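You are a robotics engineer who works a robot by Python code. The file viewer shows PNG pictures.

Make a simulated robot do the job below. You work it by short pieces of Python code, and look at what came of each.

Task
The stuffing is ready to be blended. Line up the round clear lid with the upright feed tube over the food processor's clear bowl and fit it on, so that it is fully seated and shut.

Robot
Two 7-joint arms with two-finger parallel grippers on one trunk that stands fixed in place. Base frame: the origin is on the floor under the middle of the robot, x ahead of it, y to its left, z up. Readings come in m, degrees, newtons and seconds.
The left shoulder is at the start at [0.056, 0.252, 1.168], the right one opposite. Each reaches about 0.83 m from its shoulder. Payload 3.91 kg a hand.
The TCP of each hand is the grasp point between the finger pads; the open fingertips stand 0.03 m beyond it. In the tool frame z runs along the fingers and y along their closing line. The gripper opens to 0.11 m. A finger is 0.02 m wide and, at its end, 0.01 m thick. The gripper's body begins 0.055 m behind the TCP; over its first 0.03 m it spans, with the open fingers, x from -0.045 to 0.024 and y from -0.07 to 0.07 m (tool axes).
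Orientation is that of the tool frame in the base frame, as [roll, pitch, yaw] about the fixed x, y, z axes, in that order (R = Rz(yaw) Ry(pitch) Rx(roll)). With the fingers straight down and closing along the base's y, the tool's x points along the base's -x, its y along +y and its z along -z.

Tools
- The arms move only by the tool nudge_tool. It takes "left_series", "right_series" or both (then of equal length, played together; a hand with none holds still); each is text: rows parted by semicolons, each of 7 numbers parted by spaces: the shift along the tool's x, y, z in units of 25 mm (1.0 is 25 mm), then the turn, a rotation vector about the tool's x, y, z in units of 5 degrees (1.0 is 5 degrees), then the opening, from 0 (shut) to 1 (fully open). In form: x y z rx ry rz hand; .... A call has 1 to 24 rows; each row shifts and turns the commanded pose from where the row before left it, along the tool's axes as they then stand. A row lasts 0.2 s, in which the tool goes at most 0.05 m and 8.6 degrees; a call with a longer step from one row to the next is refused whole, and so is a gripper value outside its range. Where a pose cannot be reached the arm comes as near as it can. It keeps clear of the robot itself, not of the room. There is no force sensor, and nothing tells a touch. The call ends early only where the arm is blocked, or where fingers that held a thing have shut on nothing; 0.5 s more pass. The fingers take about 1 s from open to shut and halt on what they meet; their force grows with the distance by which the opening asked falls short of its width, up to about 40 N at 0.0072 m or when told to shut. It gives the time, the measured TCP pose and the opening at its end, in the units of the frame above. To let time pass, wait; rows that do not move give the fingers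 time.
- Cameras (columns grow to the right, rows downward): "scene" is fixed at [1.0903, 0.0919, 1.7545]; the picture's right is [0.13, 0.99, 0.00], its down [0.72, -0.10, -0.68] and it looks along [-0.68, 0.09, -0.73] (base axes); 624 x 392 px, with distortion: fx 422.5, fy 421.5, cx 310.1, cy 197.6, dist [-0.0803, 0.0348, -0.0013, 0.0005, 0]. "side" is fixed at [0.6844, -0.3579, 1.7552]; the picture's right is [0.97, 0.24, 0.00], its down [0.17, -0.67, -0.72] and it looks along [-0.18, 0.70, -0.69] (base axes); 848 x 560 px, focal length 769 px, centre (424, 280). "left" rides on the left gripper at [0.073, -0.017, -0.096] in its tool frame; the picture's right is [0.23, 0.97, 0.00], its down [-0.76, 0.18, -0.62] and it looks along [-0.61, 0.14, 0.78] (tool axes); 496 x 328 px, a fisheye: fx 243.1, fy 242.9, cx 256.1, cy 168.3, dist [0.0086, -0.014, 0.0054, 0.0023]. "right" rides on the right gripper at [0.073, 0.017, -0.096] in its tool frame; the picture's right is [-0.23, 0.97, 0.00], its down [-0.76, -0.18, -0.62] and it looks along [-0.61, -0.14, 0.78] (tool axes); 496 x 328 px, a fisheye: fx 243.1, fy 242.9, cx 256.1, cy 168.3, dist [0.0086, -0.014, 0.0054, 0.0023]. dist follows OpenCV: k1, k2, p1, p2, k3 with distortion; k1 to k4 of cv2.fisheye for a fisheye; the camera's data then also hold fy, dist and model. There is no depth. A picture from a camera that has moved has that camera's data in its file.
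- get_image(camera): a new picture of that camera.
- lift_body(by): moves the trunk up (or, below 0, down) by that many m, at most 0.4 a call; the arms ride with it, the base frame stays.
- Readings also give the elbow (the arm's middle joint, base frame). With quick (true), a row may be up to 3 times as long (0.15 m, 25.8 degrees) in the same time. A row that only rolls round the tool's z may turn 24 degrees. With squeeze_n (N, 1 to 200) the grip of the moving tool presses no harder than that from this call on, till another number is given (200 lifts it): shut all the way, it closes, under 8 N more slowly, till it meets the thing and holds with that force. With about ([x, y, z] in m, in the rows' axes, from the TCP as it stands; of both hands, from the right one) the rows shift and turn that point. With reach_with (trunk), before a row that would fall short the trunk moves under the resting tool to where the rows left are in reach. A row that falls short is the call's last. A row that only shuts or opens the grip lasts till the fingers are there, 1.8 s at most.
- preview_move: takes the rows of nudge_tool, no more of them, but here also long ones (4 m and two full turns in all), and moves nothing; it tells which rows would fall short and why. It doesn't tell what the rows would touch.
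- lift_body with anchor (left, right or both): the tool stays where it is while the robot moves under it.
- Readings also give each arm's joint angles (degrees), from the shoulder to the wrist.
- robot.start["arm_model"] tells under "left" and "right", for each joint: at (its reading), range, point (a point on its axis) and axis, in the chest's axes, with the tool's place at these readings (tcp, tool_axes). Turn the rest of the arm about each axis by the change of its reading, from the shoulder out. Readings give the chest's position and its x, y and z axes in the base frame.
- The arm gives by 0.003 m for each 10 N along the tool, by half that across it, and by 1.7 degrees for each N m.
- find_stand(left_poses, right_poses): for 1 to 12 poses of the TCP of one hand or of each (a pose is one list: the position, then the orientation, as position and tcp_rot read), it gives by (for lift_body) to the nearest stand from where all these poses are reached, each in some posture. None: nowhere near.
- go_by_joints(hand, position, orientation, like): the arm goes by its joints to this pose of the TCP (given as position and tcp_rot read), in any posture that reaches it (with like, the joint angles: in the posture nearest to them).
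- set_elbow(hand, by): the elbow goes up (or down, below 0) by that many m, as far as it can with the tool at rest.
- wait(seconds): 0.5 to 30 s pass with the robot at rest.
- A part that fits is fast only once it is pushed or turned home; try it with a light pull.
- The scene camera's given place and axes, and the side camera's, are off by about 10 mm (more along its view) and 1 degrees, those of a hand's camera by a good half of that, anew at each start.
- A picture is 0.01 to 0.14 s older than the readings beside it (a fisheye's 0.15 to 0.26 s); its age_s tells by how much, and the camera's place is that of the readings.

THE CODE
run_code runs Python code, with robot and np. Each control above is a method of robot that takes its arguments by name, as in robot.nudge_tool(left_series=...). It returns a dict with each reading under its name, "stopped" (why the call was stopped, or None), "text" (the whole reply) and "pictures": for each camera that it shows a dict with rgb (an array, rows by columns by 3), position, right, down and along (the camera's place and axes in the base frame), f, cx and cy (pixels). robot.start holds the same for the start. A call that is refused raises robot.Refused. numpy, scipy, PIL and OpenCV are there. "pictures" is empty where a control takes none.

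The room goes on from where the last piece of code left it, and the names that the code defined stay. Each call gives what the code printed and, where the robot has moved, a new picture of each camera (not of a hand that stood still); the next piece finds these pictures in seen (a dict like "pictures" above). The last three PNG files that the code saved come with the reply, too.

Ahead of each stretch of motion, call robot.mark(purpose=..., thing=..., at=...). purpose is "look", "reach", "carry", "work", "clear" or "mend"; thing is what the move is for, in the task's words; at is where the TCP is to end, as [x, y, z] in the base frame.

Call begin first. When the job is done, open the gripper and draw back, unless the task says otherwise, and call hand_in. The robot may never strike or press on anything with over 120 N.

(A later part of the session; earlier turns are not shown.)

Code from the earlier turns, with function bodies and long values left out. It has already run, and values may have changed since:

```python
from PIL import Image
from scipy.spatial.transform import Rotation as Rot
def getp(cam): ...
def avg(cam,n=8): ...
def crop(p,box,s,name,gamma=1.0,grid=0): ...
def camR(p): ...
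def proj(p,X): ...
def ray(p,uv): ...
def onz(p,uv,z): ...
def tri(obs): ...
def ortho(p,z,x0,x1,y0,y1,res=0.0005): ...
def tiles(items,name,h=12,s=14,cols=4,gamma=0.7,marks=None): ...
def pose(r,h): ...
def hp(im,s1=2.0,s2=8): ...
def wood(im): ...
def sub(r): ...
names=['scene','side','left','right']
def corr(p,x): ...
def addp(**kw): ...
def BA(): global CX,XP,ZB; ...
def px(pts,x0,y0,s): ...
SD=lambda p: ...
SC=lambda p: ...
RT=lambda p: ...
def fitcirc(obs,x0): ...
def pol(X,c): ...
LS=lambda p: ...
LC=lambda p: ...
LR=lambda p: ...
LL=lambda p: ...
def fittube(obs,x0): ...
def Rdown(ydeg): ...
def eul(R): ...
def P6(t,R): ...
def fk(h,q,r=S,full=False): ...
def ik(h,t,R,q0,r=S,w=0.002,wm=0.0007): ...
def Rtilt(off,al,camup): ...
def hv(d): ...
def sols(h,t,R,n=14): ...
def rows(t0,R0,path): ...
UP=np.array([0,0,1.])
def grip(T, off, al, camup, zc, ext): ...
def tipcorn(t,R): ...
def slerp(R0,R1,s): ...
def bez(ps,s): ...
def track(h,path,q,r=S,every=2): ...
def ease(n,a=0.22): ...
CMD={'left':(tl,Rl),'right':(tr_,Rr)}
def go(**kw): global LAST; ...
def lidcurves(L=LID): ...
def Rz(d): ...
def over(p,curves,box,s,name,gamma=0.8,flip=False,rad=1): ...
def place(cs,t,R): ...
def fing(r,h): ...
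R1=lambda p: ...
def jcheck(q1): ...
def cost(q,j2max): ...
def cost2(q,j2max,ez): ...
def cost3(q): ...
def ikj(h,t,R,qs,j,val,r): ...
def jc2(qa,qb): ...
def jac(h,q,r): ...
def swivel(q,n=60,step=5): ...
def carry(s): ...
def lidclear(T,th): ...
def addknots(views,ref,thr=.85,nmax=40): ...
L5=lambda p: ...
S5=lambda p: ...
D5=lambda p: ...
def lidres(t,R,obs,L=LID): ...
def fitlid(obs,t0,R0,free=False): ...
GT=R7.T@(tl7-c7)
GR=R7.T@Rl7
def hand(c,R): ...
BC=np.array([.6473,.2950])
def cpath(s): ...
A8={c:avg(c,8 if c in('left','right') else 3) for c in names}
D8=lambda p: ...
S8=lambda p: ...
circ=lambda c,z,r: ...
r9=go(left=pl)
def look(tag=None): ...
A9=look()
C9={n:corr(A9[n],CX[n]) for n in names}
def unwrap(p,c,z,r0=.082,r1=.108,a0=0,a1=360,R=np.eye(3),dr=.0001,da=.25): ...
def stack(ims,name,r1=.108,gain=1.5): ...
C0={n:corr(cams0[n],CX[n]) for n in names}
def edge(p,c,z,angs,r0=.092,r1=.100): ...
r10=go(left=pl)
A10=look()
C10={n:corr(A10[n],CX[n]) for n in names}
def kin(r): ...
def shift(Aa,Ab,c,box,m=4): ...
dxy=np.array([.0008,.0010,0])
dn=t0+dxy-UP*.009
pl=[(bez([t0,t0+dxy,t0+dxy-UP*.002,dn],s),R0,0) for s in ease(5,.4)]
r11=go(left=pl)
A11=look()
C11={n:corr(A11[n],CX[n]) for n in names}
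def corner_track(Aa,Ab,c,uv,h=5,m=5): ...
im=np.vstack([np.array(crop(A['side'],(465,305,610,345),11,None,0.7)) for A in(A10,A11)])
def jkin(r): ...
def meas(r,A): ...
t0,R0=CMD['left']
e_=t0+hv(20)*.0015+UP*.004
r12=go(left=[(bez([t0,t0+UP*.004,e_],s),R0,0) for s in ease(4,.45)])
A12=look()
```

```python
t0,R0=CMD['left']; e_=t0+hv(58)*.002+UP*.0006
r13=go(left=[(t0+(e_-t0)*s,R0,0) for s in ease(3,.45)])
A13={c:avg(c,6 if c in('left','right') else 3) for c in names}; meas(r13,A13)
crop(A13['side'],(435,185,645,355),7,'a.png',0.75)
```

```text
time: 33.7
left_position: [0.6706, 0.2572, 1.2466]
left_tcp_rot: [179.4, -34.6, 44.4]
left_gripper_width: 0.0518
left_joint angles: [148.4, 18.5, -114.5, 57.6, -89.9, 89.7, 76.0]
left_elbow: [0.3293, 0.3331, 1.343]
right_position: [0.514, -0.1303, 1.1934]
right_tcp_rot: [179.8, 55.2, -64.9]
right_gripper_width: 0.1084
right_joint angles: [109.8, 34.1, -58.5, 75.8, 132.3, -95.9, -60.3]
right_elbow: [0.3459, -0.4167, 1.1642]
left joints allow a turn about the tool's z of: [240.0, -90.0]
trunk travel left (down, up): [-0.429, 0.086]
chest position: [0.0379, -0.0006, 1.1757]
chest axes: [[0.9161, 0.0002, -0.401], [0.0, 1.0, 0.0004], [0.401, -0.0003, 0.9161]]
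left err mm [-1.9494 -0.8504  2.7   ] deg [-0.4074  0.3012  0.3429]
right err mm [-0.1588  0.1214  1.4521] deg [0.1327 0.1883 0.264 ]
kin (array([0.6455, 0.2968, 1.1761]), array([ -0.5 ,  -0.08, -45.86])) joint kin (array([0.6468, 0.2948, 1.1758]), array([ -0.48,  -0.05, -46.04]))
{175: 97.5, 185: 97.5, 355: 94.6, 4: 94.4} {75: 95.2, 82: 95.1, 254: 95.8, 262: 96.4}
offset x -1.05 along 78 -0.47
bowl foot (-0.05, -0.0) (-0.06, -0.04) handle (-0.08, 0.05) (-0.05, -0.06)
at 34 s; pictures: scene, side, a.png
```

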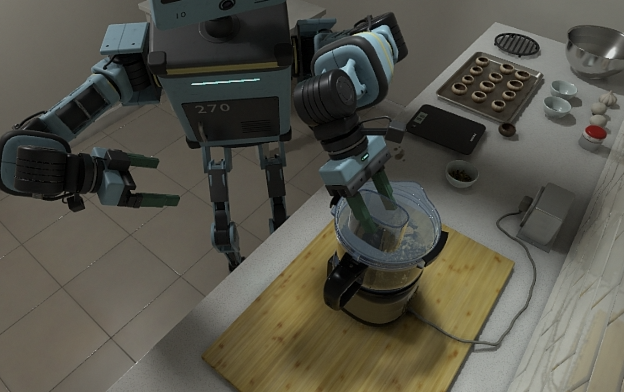

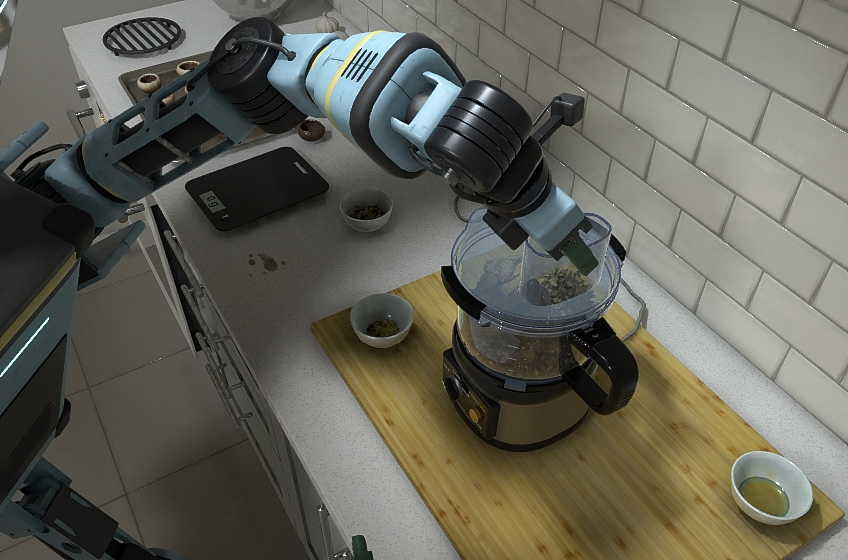

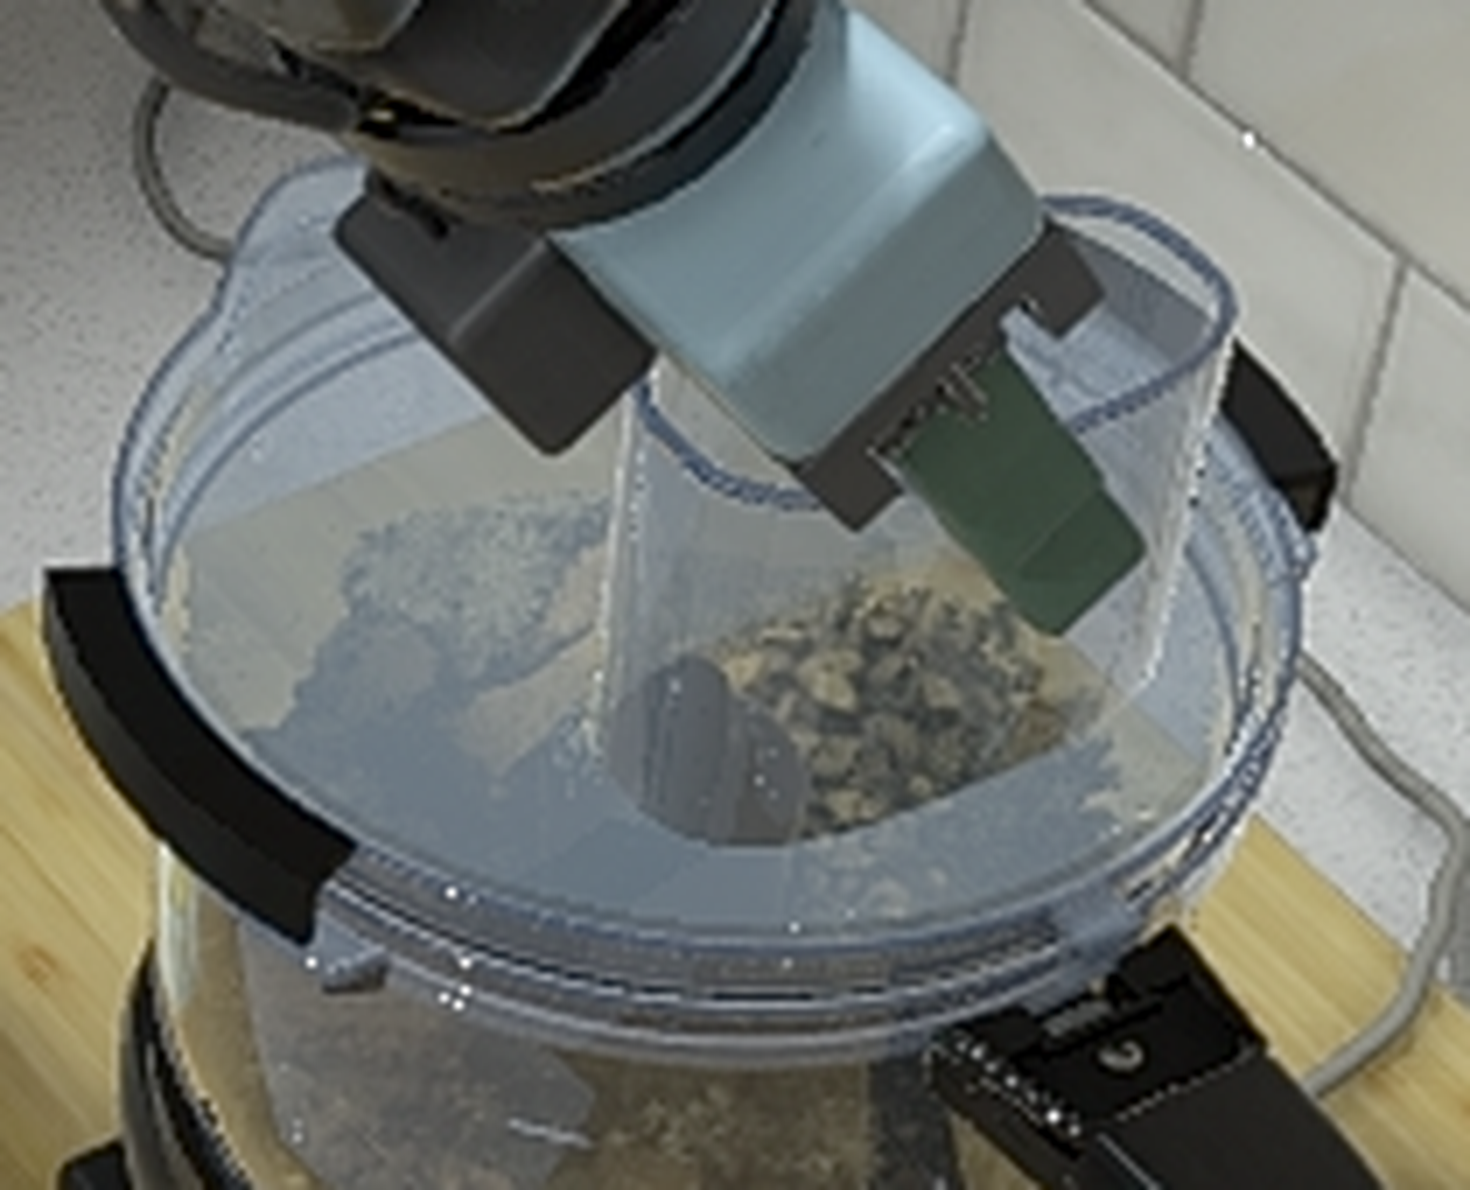

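```python
def about(t,R,p,rv):
    Q=Rot.from_rotvec(np.radians(rv)).as_matrix(); return p+Q@(t-p),Q@R
t0,R0=CMD['left']; T13,R13=t0.copy(),R0.copy()
piv=np.array([BC[0]-.093,BC[1],1.160])
pl=[]
for a_,d in[(.6,[0,-.0003,0]),(1.4,[0,-.0007,.0005]),(2,[0,-.001,.002]),(2.2,[.0003,-.001,.004])]:
    t,R=about(t0,R0,piv,[0,a_,0]); pl.append((t+np.array(d),R,0))
r14=go(left=pl)
A14=look(); meas(r14,A14)
```

```text
time: 34.9
left_position: [0.6737, 0.2572, 1.2442]
left_tcp_rot: [-178.8, -33.3, 43.1]
left_gripper_width: 0.0518
left_joint angles: [147.3, 17.0, -114.4, 53.9, -89.1, 90.8, 73.2]
left_elbow: [0.3335, 0.3221, 1.3376]
right_position: [0.514, -0.1302, 1.192]
right_tcp_rot: [179.8, 55.2, -64.9]
right_gripper_width: 0.1084
right_joint angles: [109.8, 34.1, -58.5, 75.8, 132.3, -95.9, -60.3]
right_elbow: [0.3459, -0.4167, 1.1642]
left joints allow a turn about the tool's z of: [240.0, -100.0]
trunk travel left (down, up): [-0.429, 0.086]
chest position: [0.0373, -0.0005, 1.1764]
chest axes: [[0.9161, 0.0, -0.4009], [0.0, 1.0, -0.0001], [0.4009, 0.0001, 0.9161]]
left err mm [-2.283   0.1496  0.9012] deg [-0.2199  0.0733  0.0599]
right err mm [-0.1588  0.2214  0.0521] deg [0.1327 0.1883 0.264 ]
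kin (array([0.6464, 0.2972, 1.1748]), array([ -1.79,   1.41, -46.17])) joint kin (array([0.6482, 0.2957, 1.174 ]), array([ -1.79,   1.42, -46.14]))
{175: 96.9, 185: 96.2, 355: 95.7, 4: 94.8} {75: 96.3, 82: 95.9, 254: 95.2, 262: 94.9}
offset x -0.2 along 78 0.52
bowl foot (-0.06, -0.09) (-0.09, -0.08) handle (-0.72, -0.06) (-0.19, -0.38)
at 40 s; pictures: scene, left, side, a.png, b.png, c.png
```

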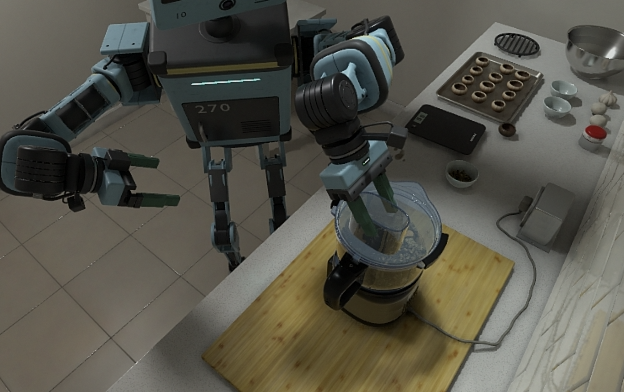

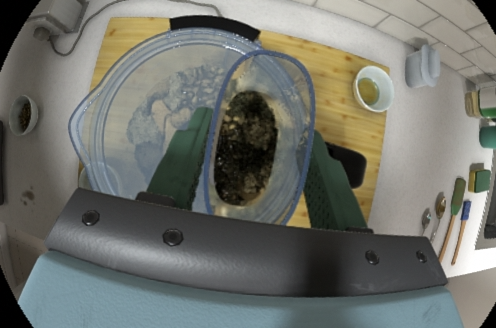

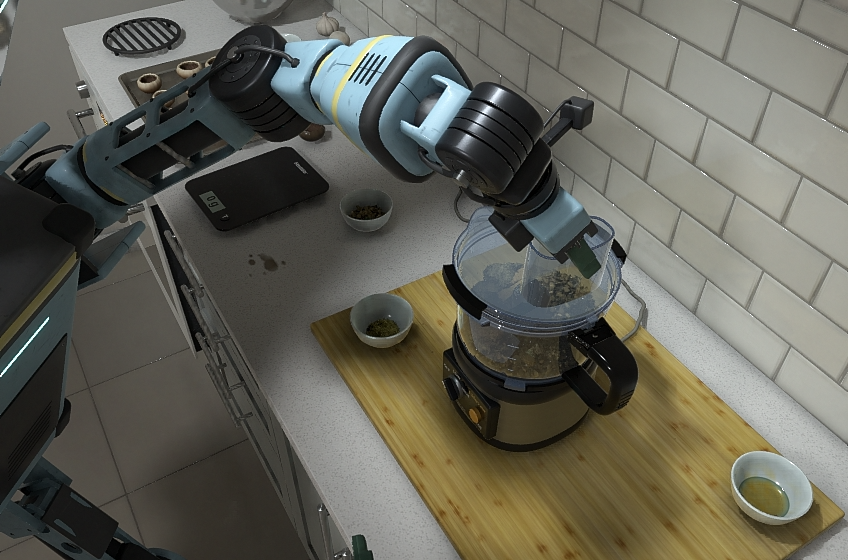

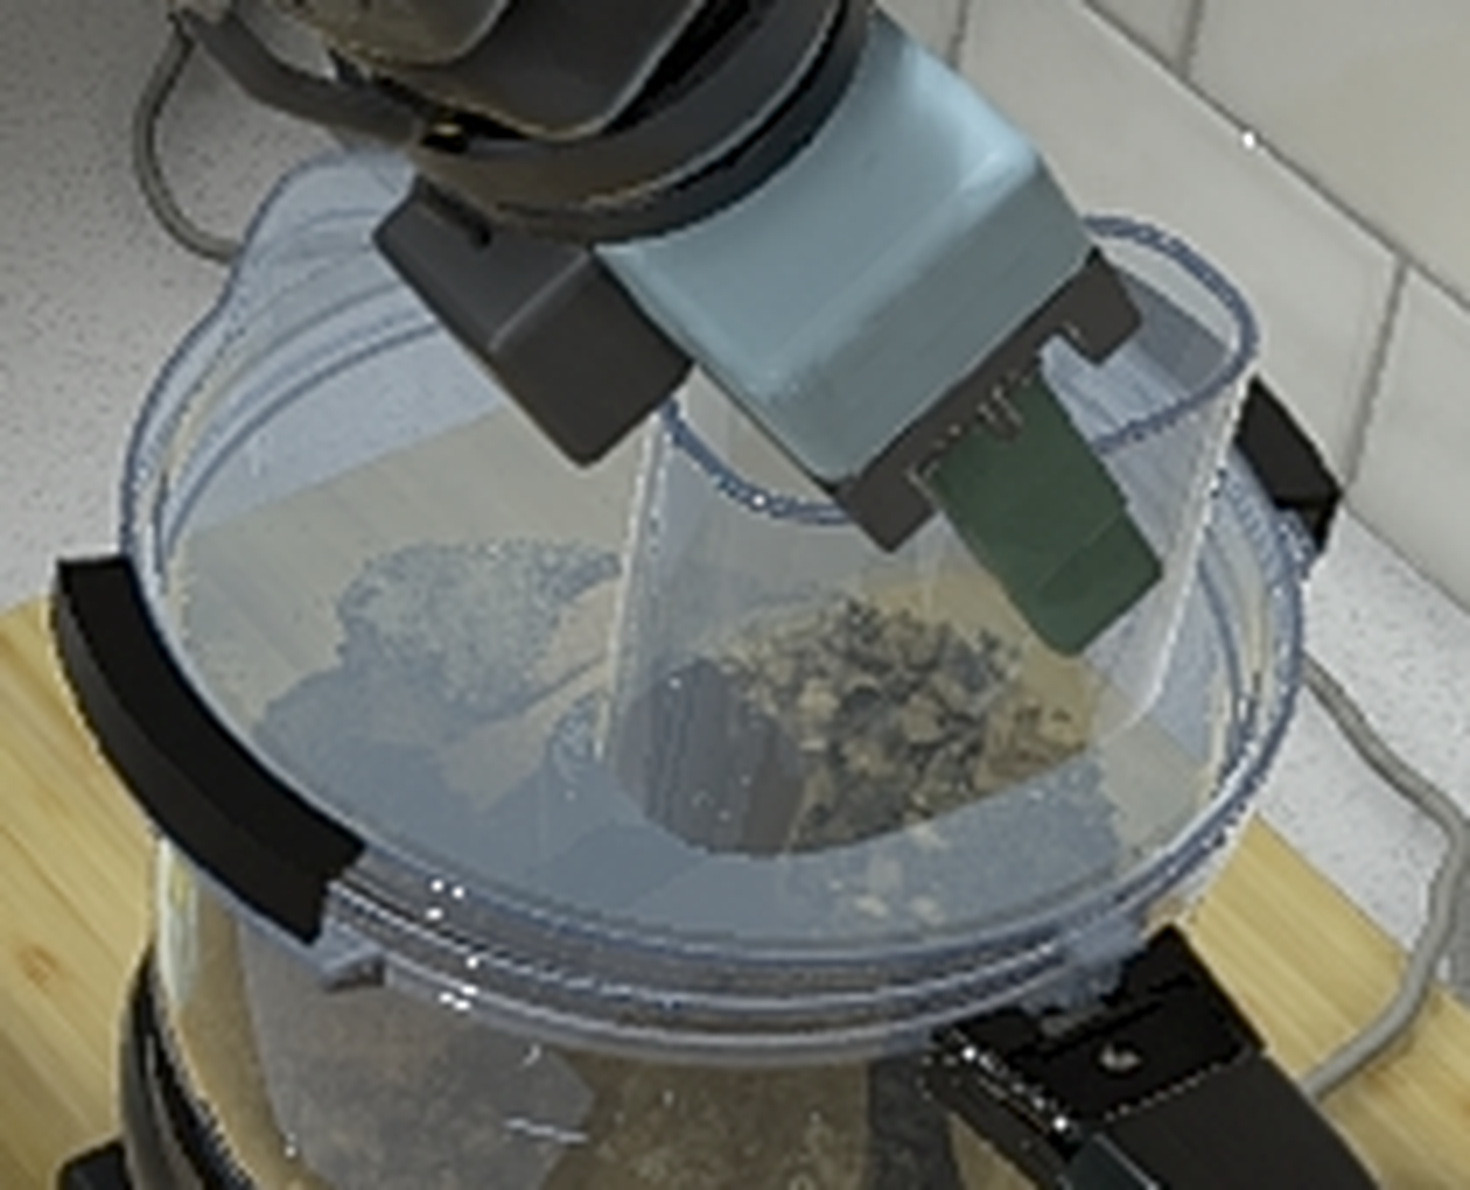

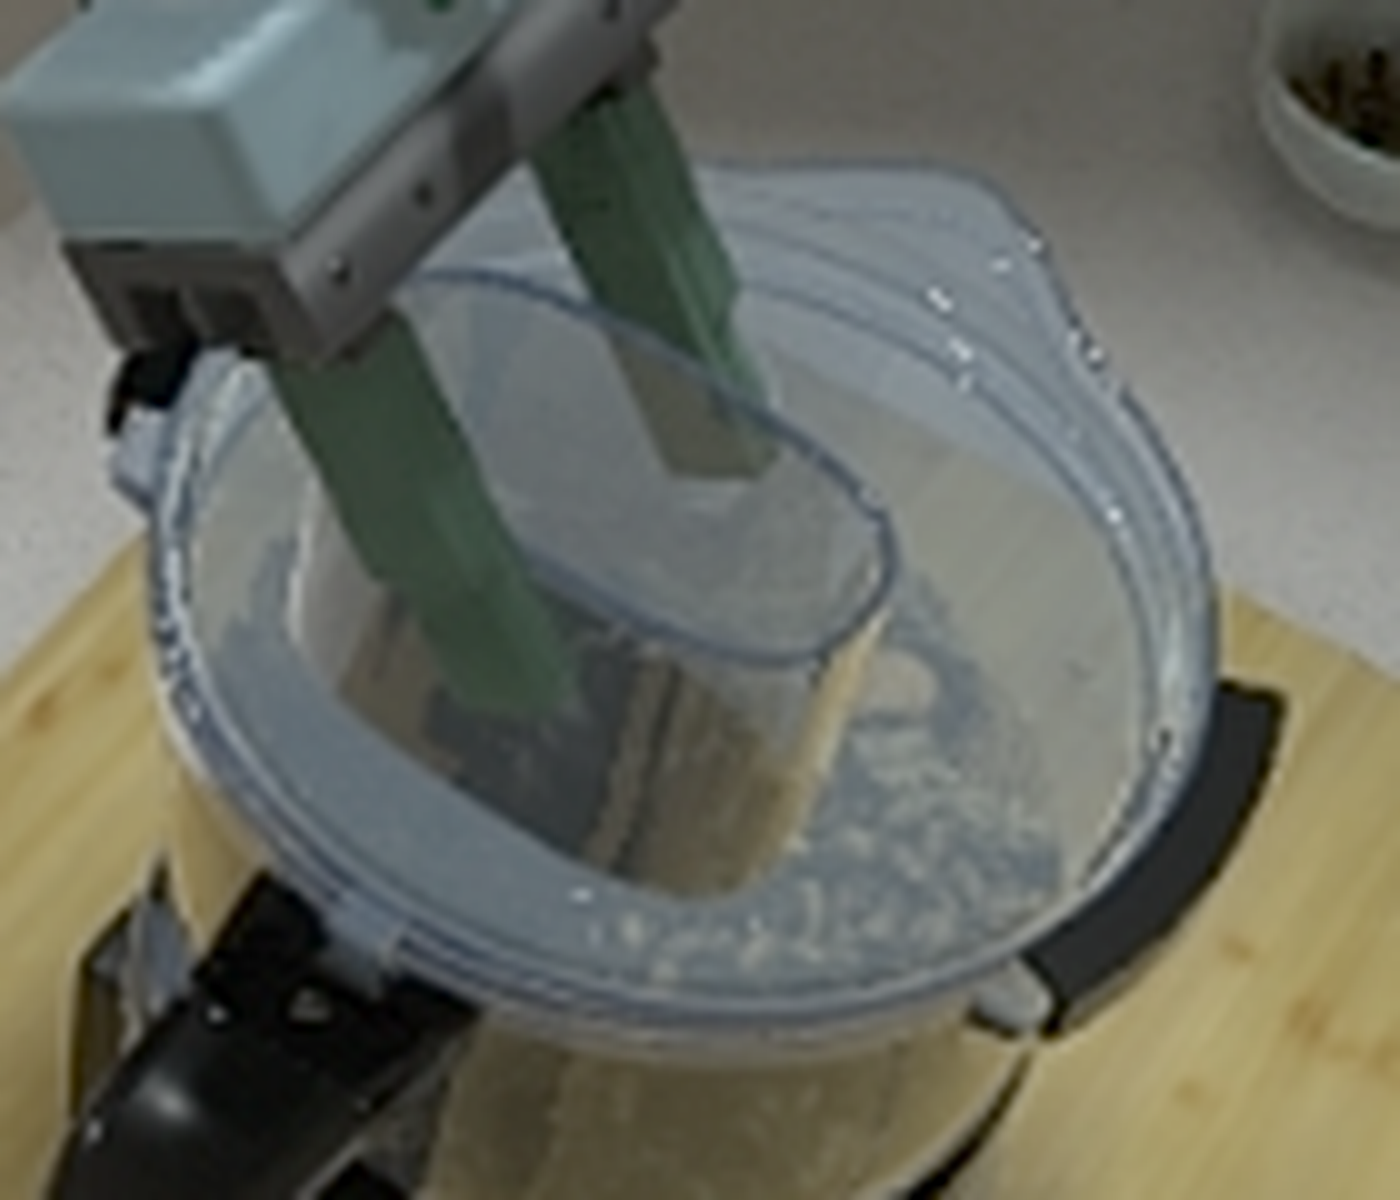

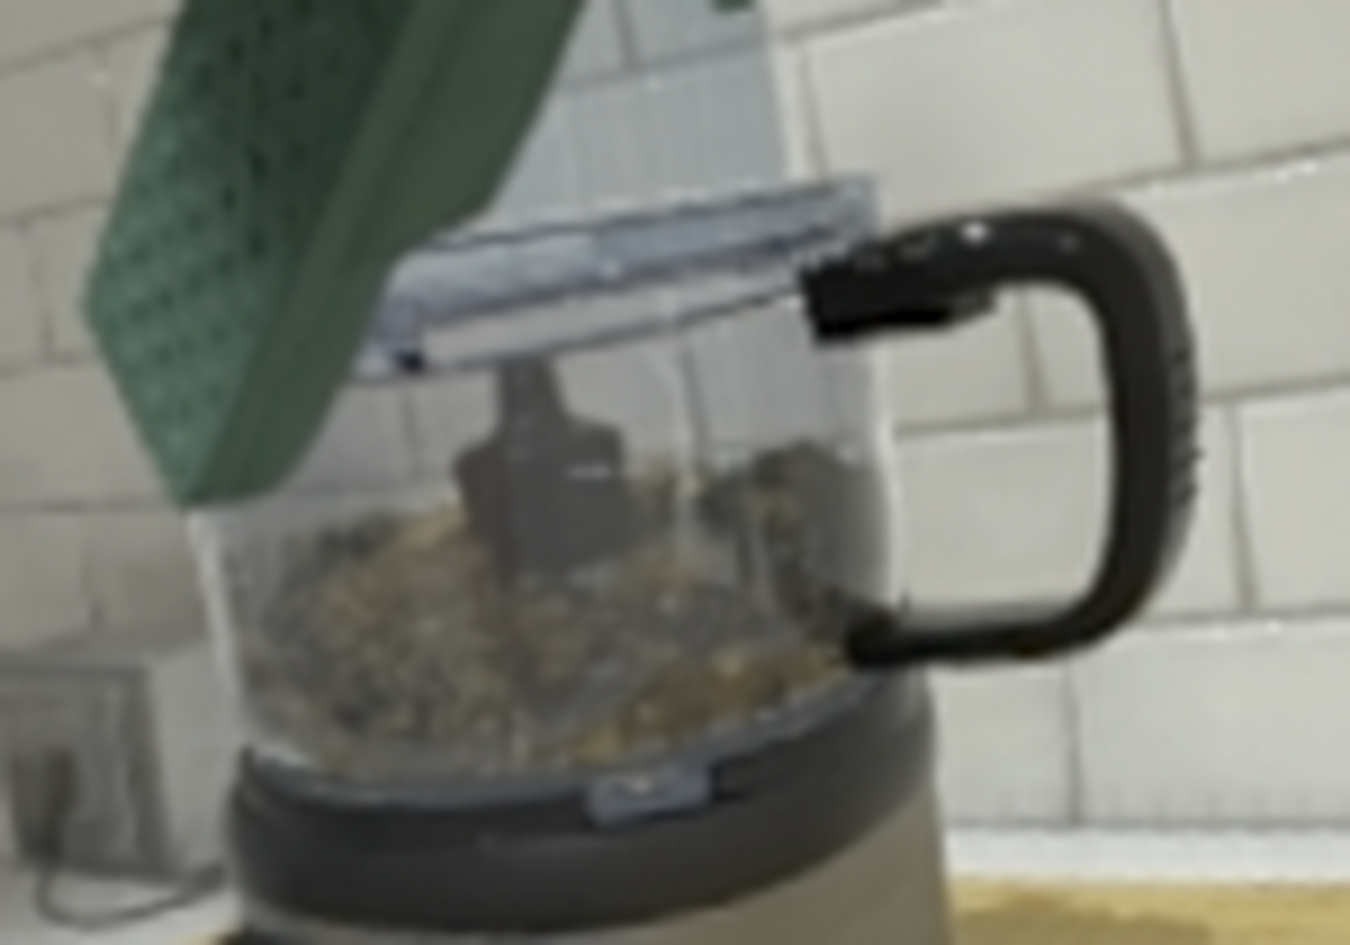

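```python
rr=robot.get_image(camera='side'); print(rr.get('time'),rr['text'][:200])
A14b={c:avg(c,5 if c in('left','right') else 2) for c in names}
print(robot.get_image(camera='side')['text'][:100])
Image.fromarray(np.hstack([np.array(crop(A['side'],(425,230,655,470),3.5,None,0.7)) for A in(A13,A14b)])).save('a.png')
Image.fromarray(np.hstack([np.array(crop(A['right'],(60,45,200,190),5.5,None,0.7).rotate(180)) for A in(A13,A14b)])).save('b.png')
Image.fromarray(np.hstack([np.array(crop(A['left'],(60,10,330,230),3,None,1.2)) for A in(A13,A14b)])).save('c.png')
meas(r14,A14b)
```

```text
None taken
taken
kin (array([0.6464, 0.2972, 1.1748]), array([ -1.79,   1.41, -46.17])) joint kin (array([0.6482, 0.2957, 1.174 ]), array([ -1.79,   1.42, -46.14]))
{175: 96.8, 185: 96.0, 355: 95.9, 4: 95.0} {75: 96.4, 82: 96.0, 254: 95.0, 262: 94.8}
offset x -0.02 along 78 0.65
bowl foot (0.02, -0.11) (-0.04, -0.04) handle (-0.51, -0.08) (-0.12, -0.24)
at 46 s; pictures: a.png, b.png, c.png
```

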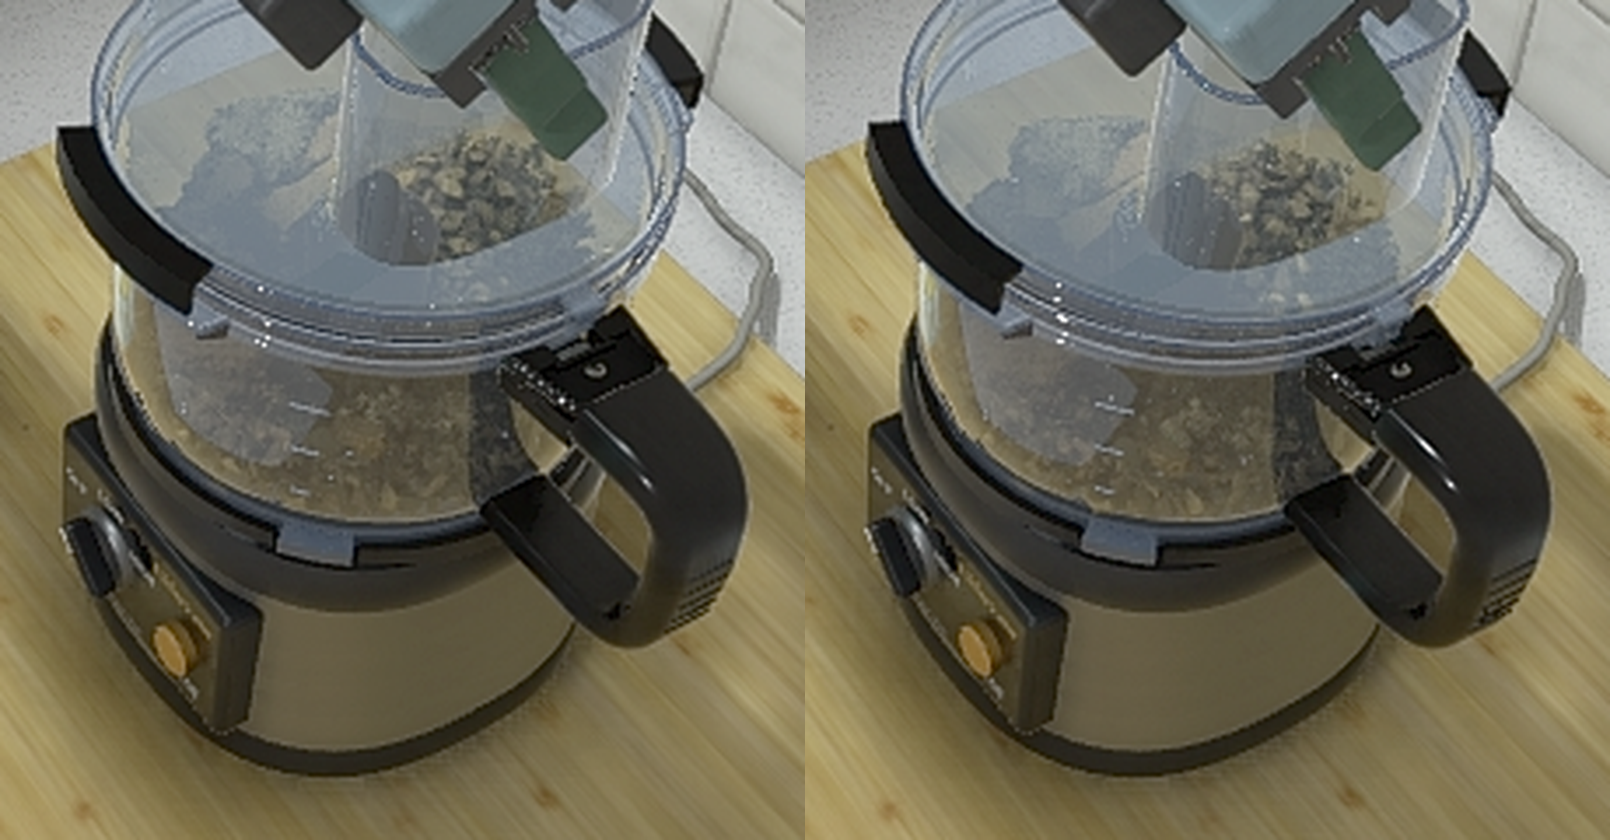

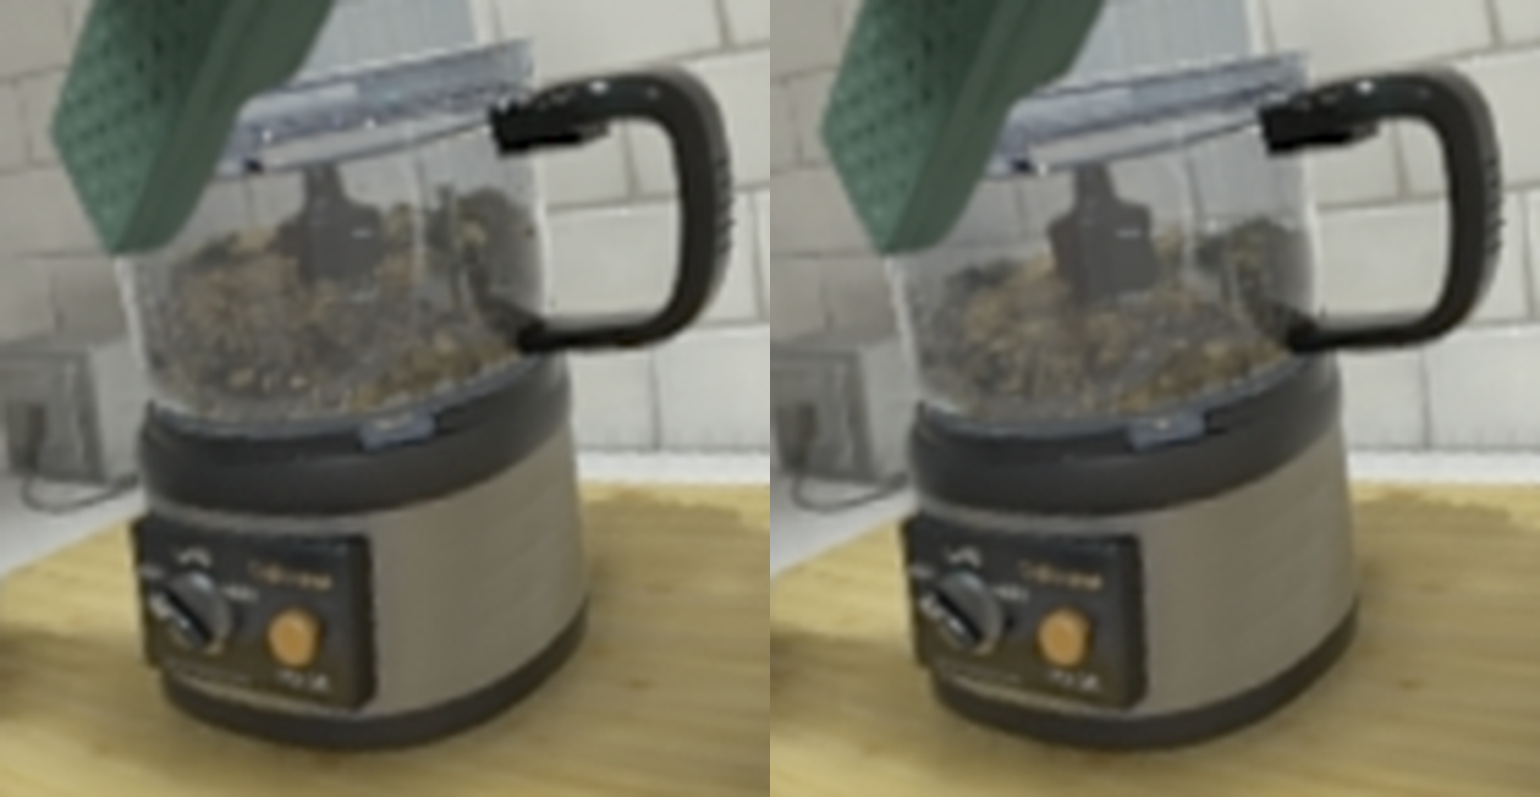

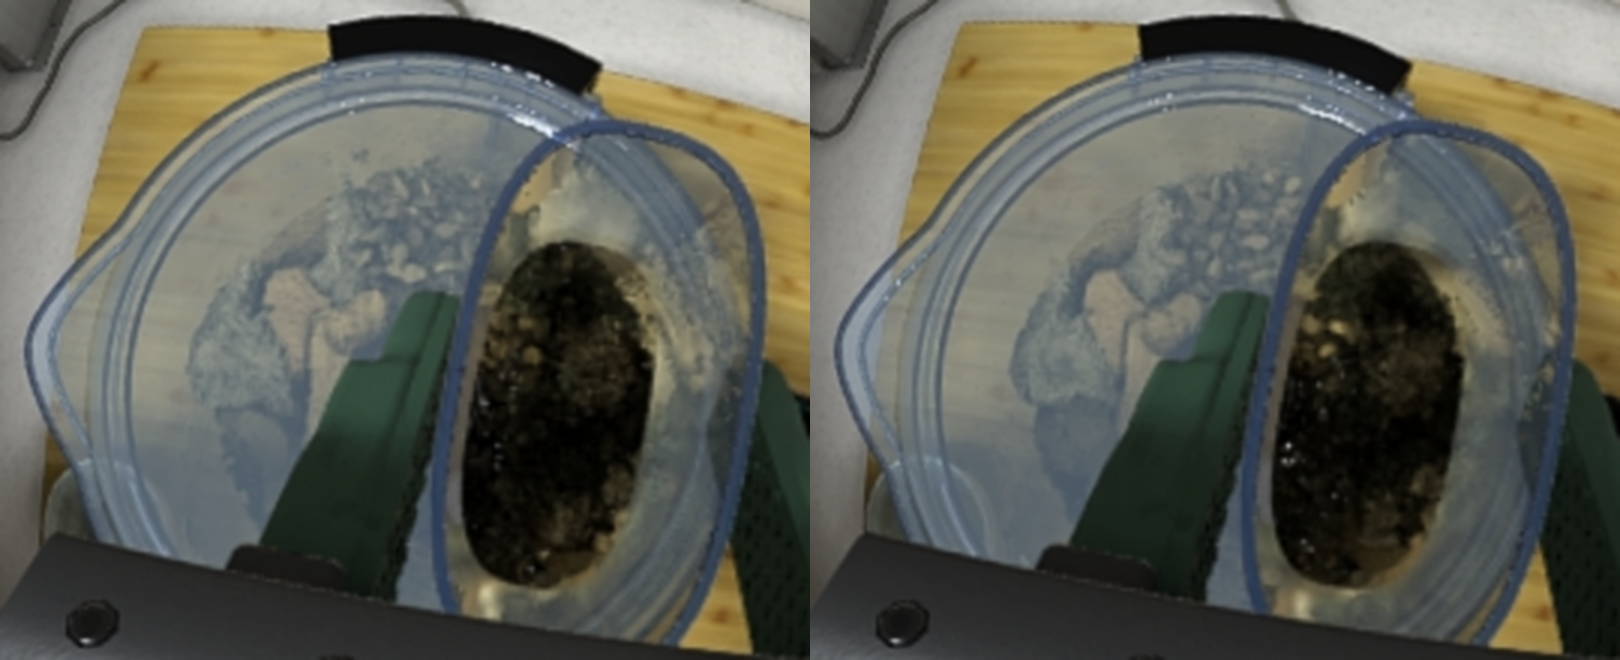

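```python
t0,R0=CMD['left']
pl=[]
for a_,d in[(1.7,[.0005,-.0011,.0027]),(1.0,[.0006,-.0012,.0003]),(.3,[.0005,-.0013,-.0025]),(0,[.0002,-.0014,-.0055]),(0,[-.0002,-.0015,-.0078]),(0,[-.0004,-.0015,-.009])]:
    t,R=about(T13,R13,piv,[0,a_,0]); pl.append((t+np.array(d),R,0))
robot.mark(purpose='work',thing="clear lid, pressed home on the bowl",at=list(map(float,pl[-1][0])))
r15=go(left=pl)
A15=look(); meas(r15,A15)
```

```text
time: 48.1
left_position: [0.6726, 0.2561, 1.2399]
left_tcp_rot: [180.0, -35.0, 44.0]
left_gripper_width: 0.0518
left_joint angles: [147.9, 18.6, -114.7, 58.1, -90.5, 89.4, 76.4]
left_elbow: [0.329, 0.335, 1.3397]
right_position: [0.5146, -0.1306, 1.192]
right_tcp_rot: [179.8, 55.2, -64.9]
right_gripper_width: 0.1084
right_joint angles: [109.7, 34.1, -58.5, 75.8, 132.3, -95.9, -60.4]
right_elbow: [0.3459, -0.4167, 1.1642]
left joints allow a turn about the tool's z of: [250.0, -90.0]
trunk travel left (down, up): [-0.429, 0.086]
chest position: [0.0371, 0.0004, 1.176]
chest axes: [[0.9163, 0.0002, -0.4004], [0.0, 1.0, 0.0004], [0.4004, -0.0004, 0.9163]]
left err mm [ 0.4506 -0.4504  5.    ] deg [0.225  0.3563 0.2871]
right err mm [ 0.4412 -0.1786  0.0521] deg [0.1327 0.1883 0.264 ]
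kin (array([0.6475, 0.2965, 1.1699]), array([ -0.1 ,   0.41, -45.91])) joint kin (array([0.6482, 0.2961, 1.17  ]), array([ -0.17,   0.35, -46.02]))
{175: 96.7, 185: 96.3, 355: 95.5, 4: 95.5} {75: 96.6, 82: 96.5, 254: 95.3, 262: 94.6}
offset x -0.05 along 78 0.8
bowl foot (0.02, -0.11) (-0.03, -0.04) handle (-0.56, -0.08) (-0.1, -0.23)
at 54 s; pictures: scene, left, side, a.png, b.png, c.png
```

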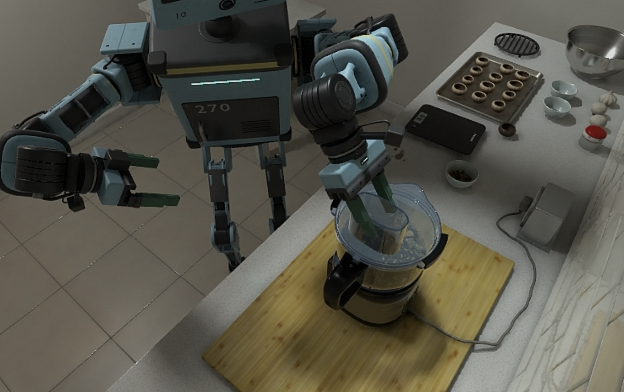

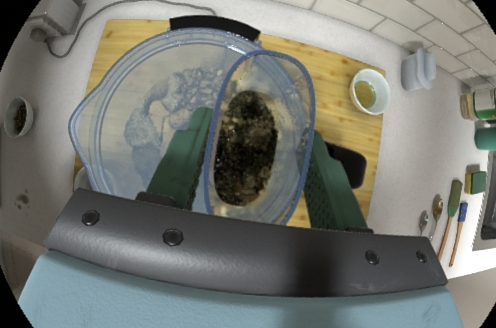

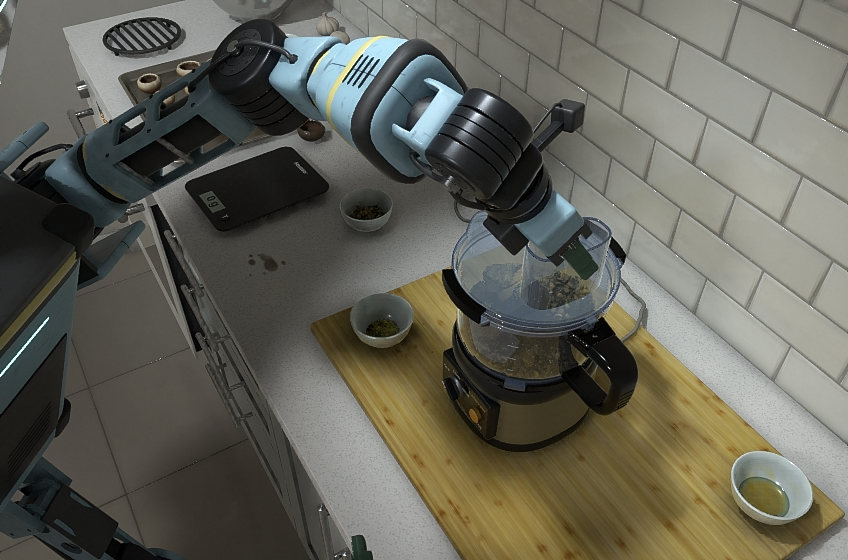

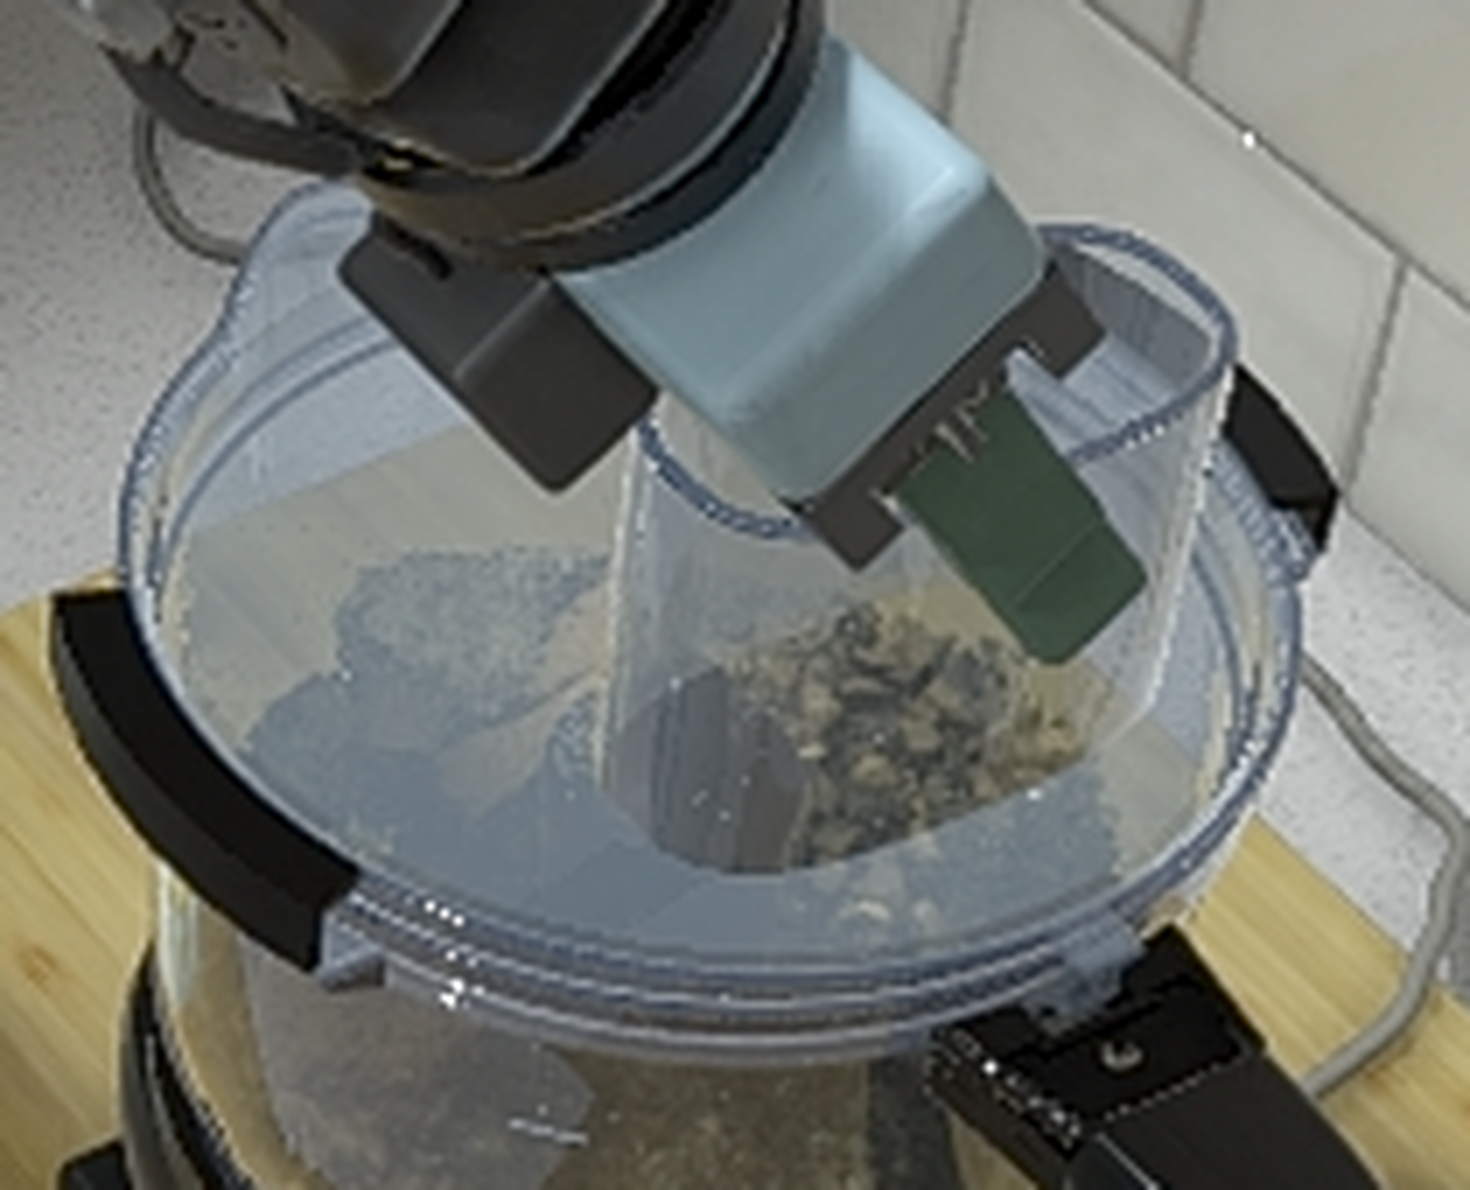

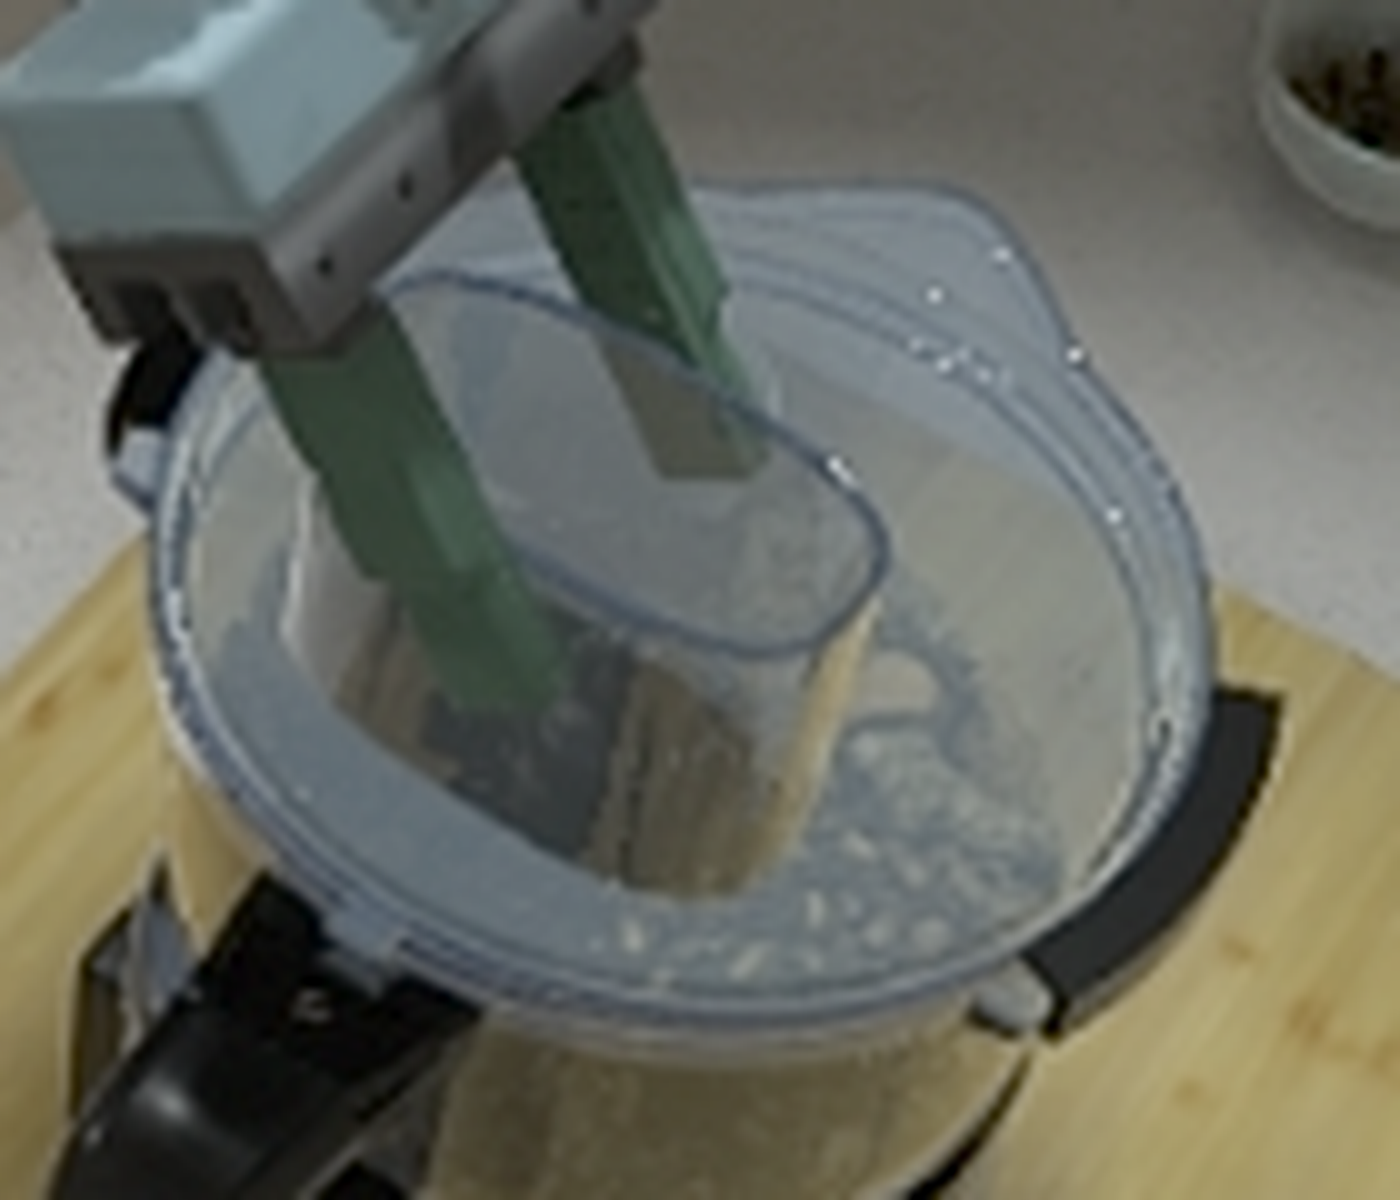

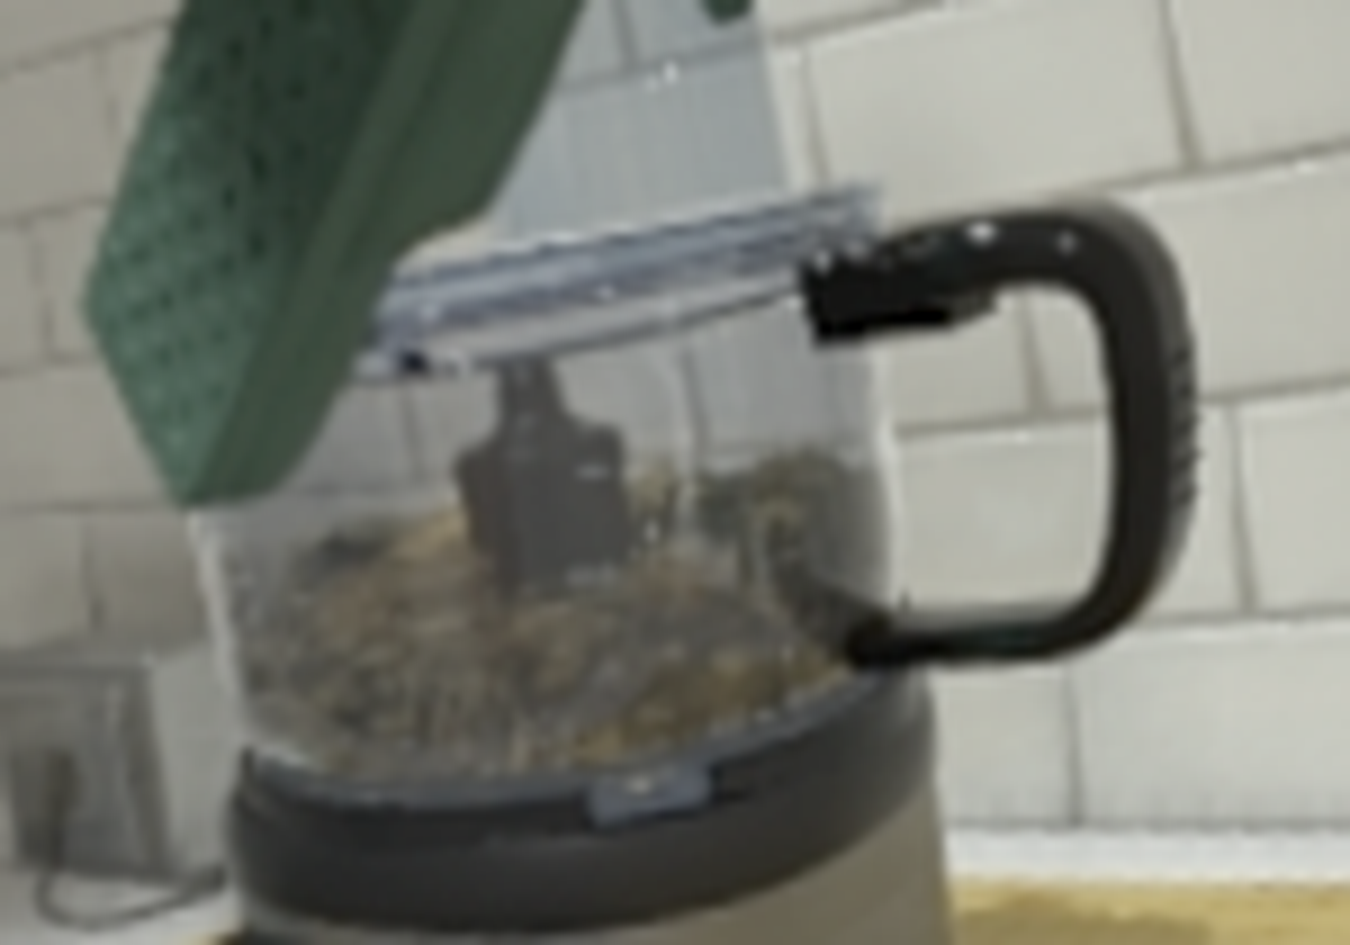

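```python
t0,R0=CMD['left']; e_=t0-UP*.0075+hv(44)*.0005
robot.mark(purpose='work',thing="clear lid, pressed home on the bowl",at=list(map(float,e_)))
r16=go(left=[(t0+(e_-t0)*s,R0,0) for s in ease(4,.4)])
def look2():
    A={c:avg(c,3 if c=='right' else 1) for c in names}
    crop(A['side'],(435,185,645,355),7,'a.png',0.75)
    crop(A['scene'],(320,165,460,285),10,'b.png',0.7)
    crop(A['right'],(50,95,200,200),9,None,0.75).rotate(180).save('c.png')
    return A
A16=look2(); meas(r16,A16)
```

```text
time: 54.9
left_position: [0.6717, 0.2553, 1.2402]
left_tcp_rot: [179.9, -35.2, 43.8]
left_gripper_width: 0.0518
left_joint angles: [147.9, 18.7, -114.7, 58.5, -90.8, 89.3, 76.6]
left_elbow: [0.3297, 0.3335, 1.3388]
right_position: [0.5142, -0.1306, 1.1923]
right_tcp_rot: [179.8, 55.2, -64.9]
right_gripper_width: 0.1084
right_joint angles: [109.7, 34.1, -58.5, 75.8, 132.3, -95.9, -60.4]
right_elbow: [0.3459, -0.4167, 1.1642]
left joints allow a turn about the tool's z of: [250.0, -90.0]
trunk travel left (down, up): [-0.429, 0.086]
chest position: [0.0367, 0.0004, 1.1761]
chest axes: [[0.9165, 0.0002, -0.4], [0.0, 1.0, 0.0005], [0.4, -0.0004, 0.9165]]
left err mm [-0.8091 -1.5977 12.8   ] deg [0.305  0.1547 0.0303]
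right err mm [ 0.0412 -0.1786  0.3521] deg [0.1327 0.1883 0.264 ]
kin (array([0.647 , 0.2959, 1.1702]), array([  0.1 ,   0.33, -46.17])) joint kin (array([0.6484, 0.2962, 1.1695]), array([  0.11,   0.4 , -46.12]))
{175: 97.2, 185: 96.7, 355: 95.2, 4: 95.4} {75: 96.2, 82: 96.4, 254: 95.4, 262: 95.0}
offset x -0.37 along 78 0.55
bowl foot (-0.17, -0.07) (-0.13, -0.16) handle (-0.88, -0.02) (-0.15, -0.56)
at 57 s; pictures: scene, side, a.png, b.png, c.png
```

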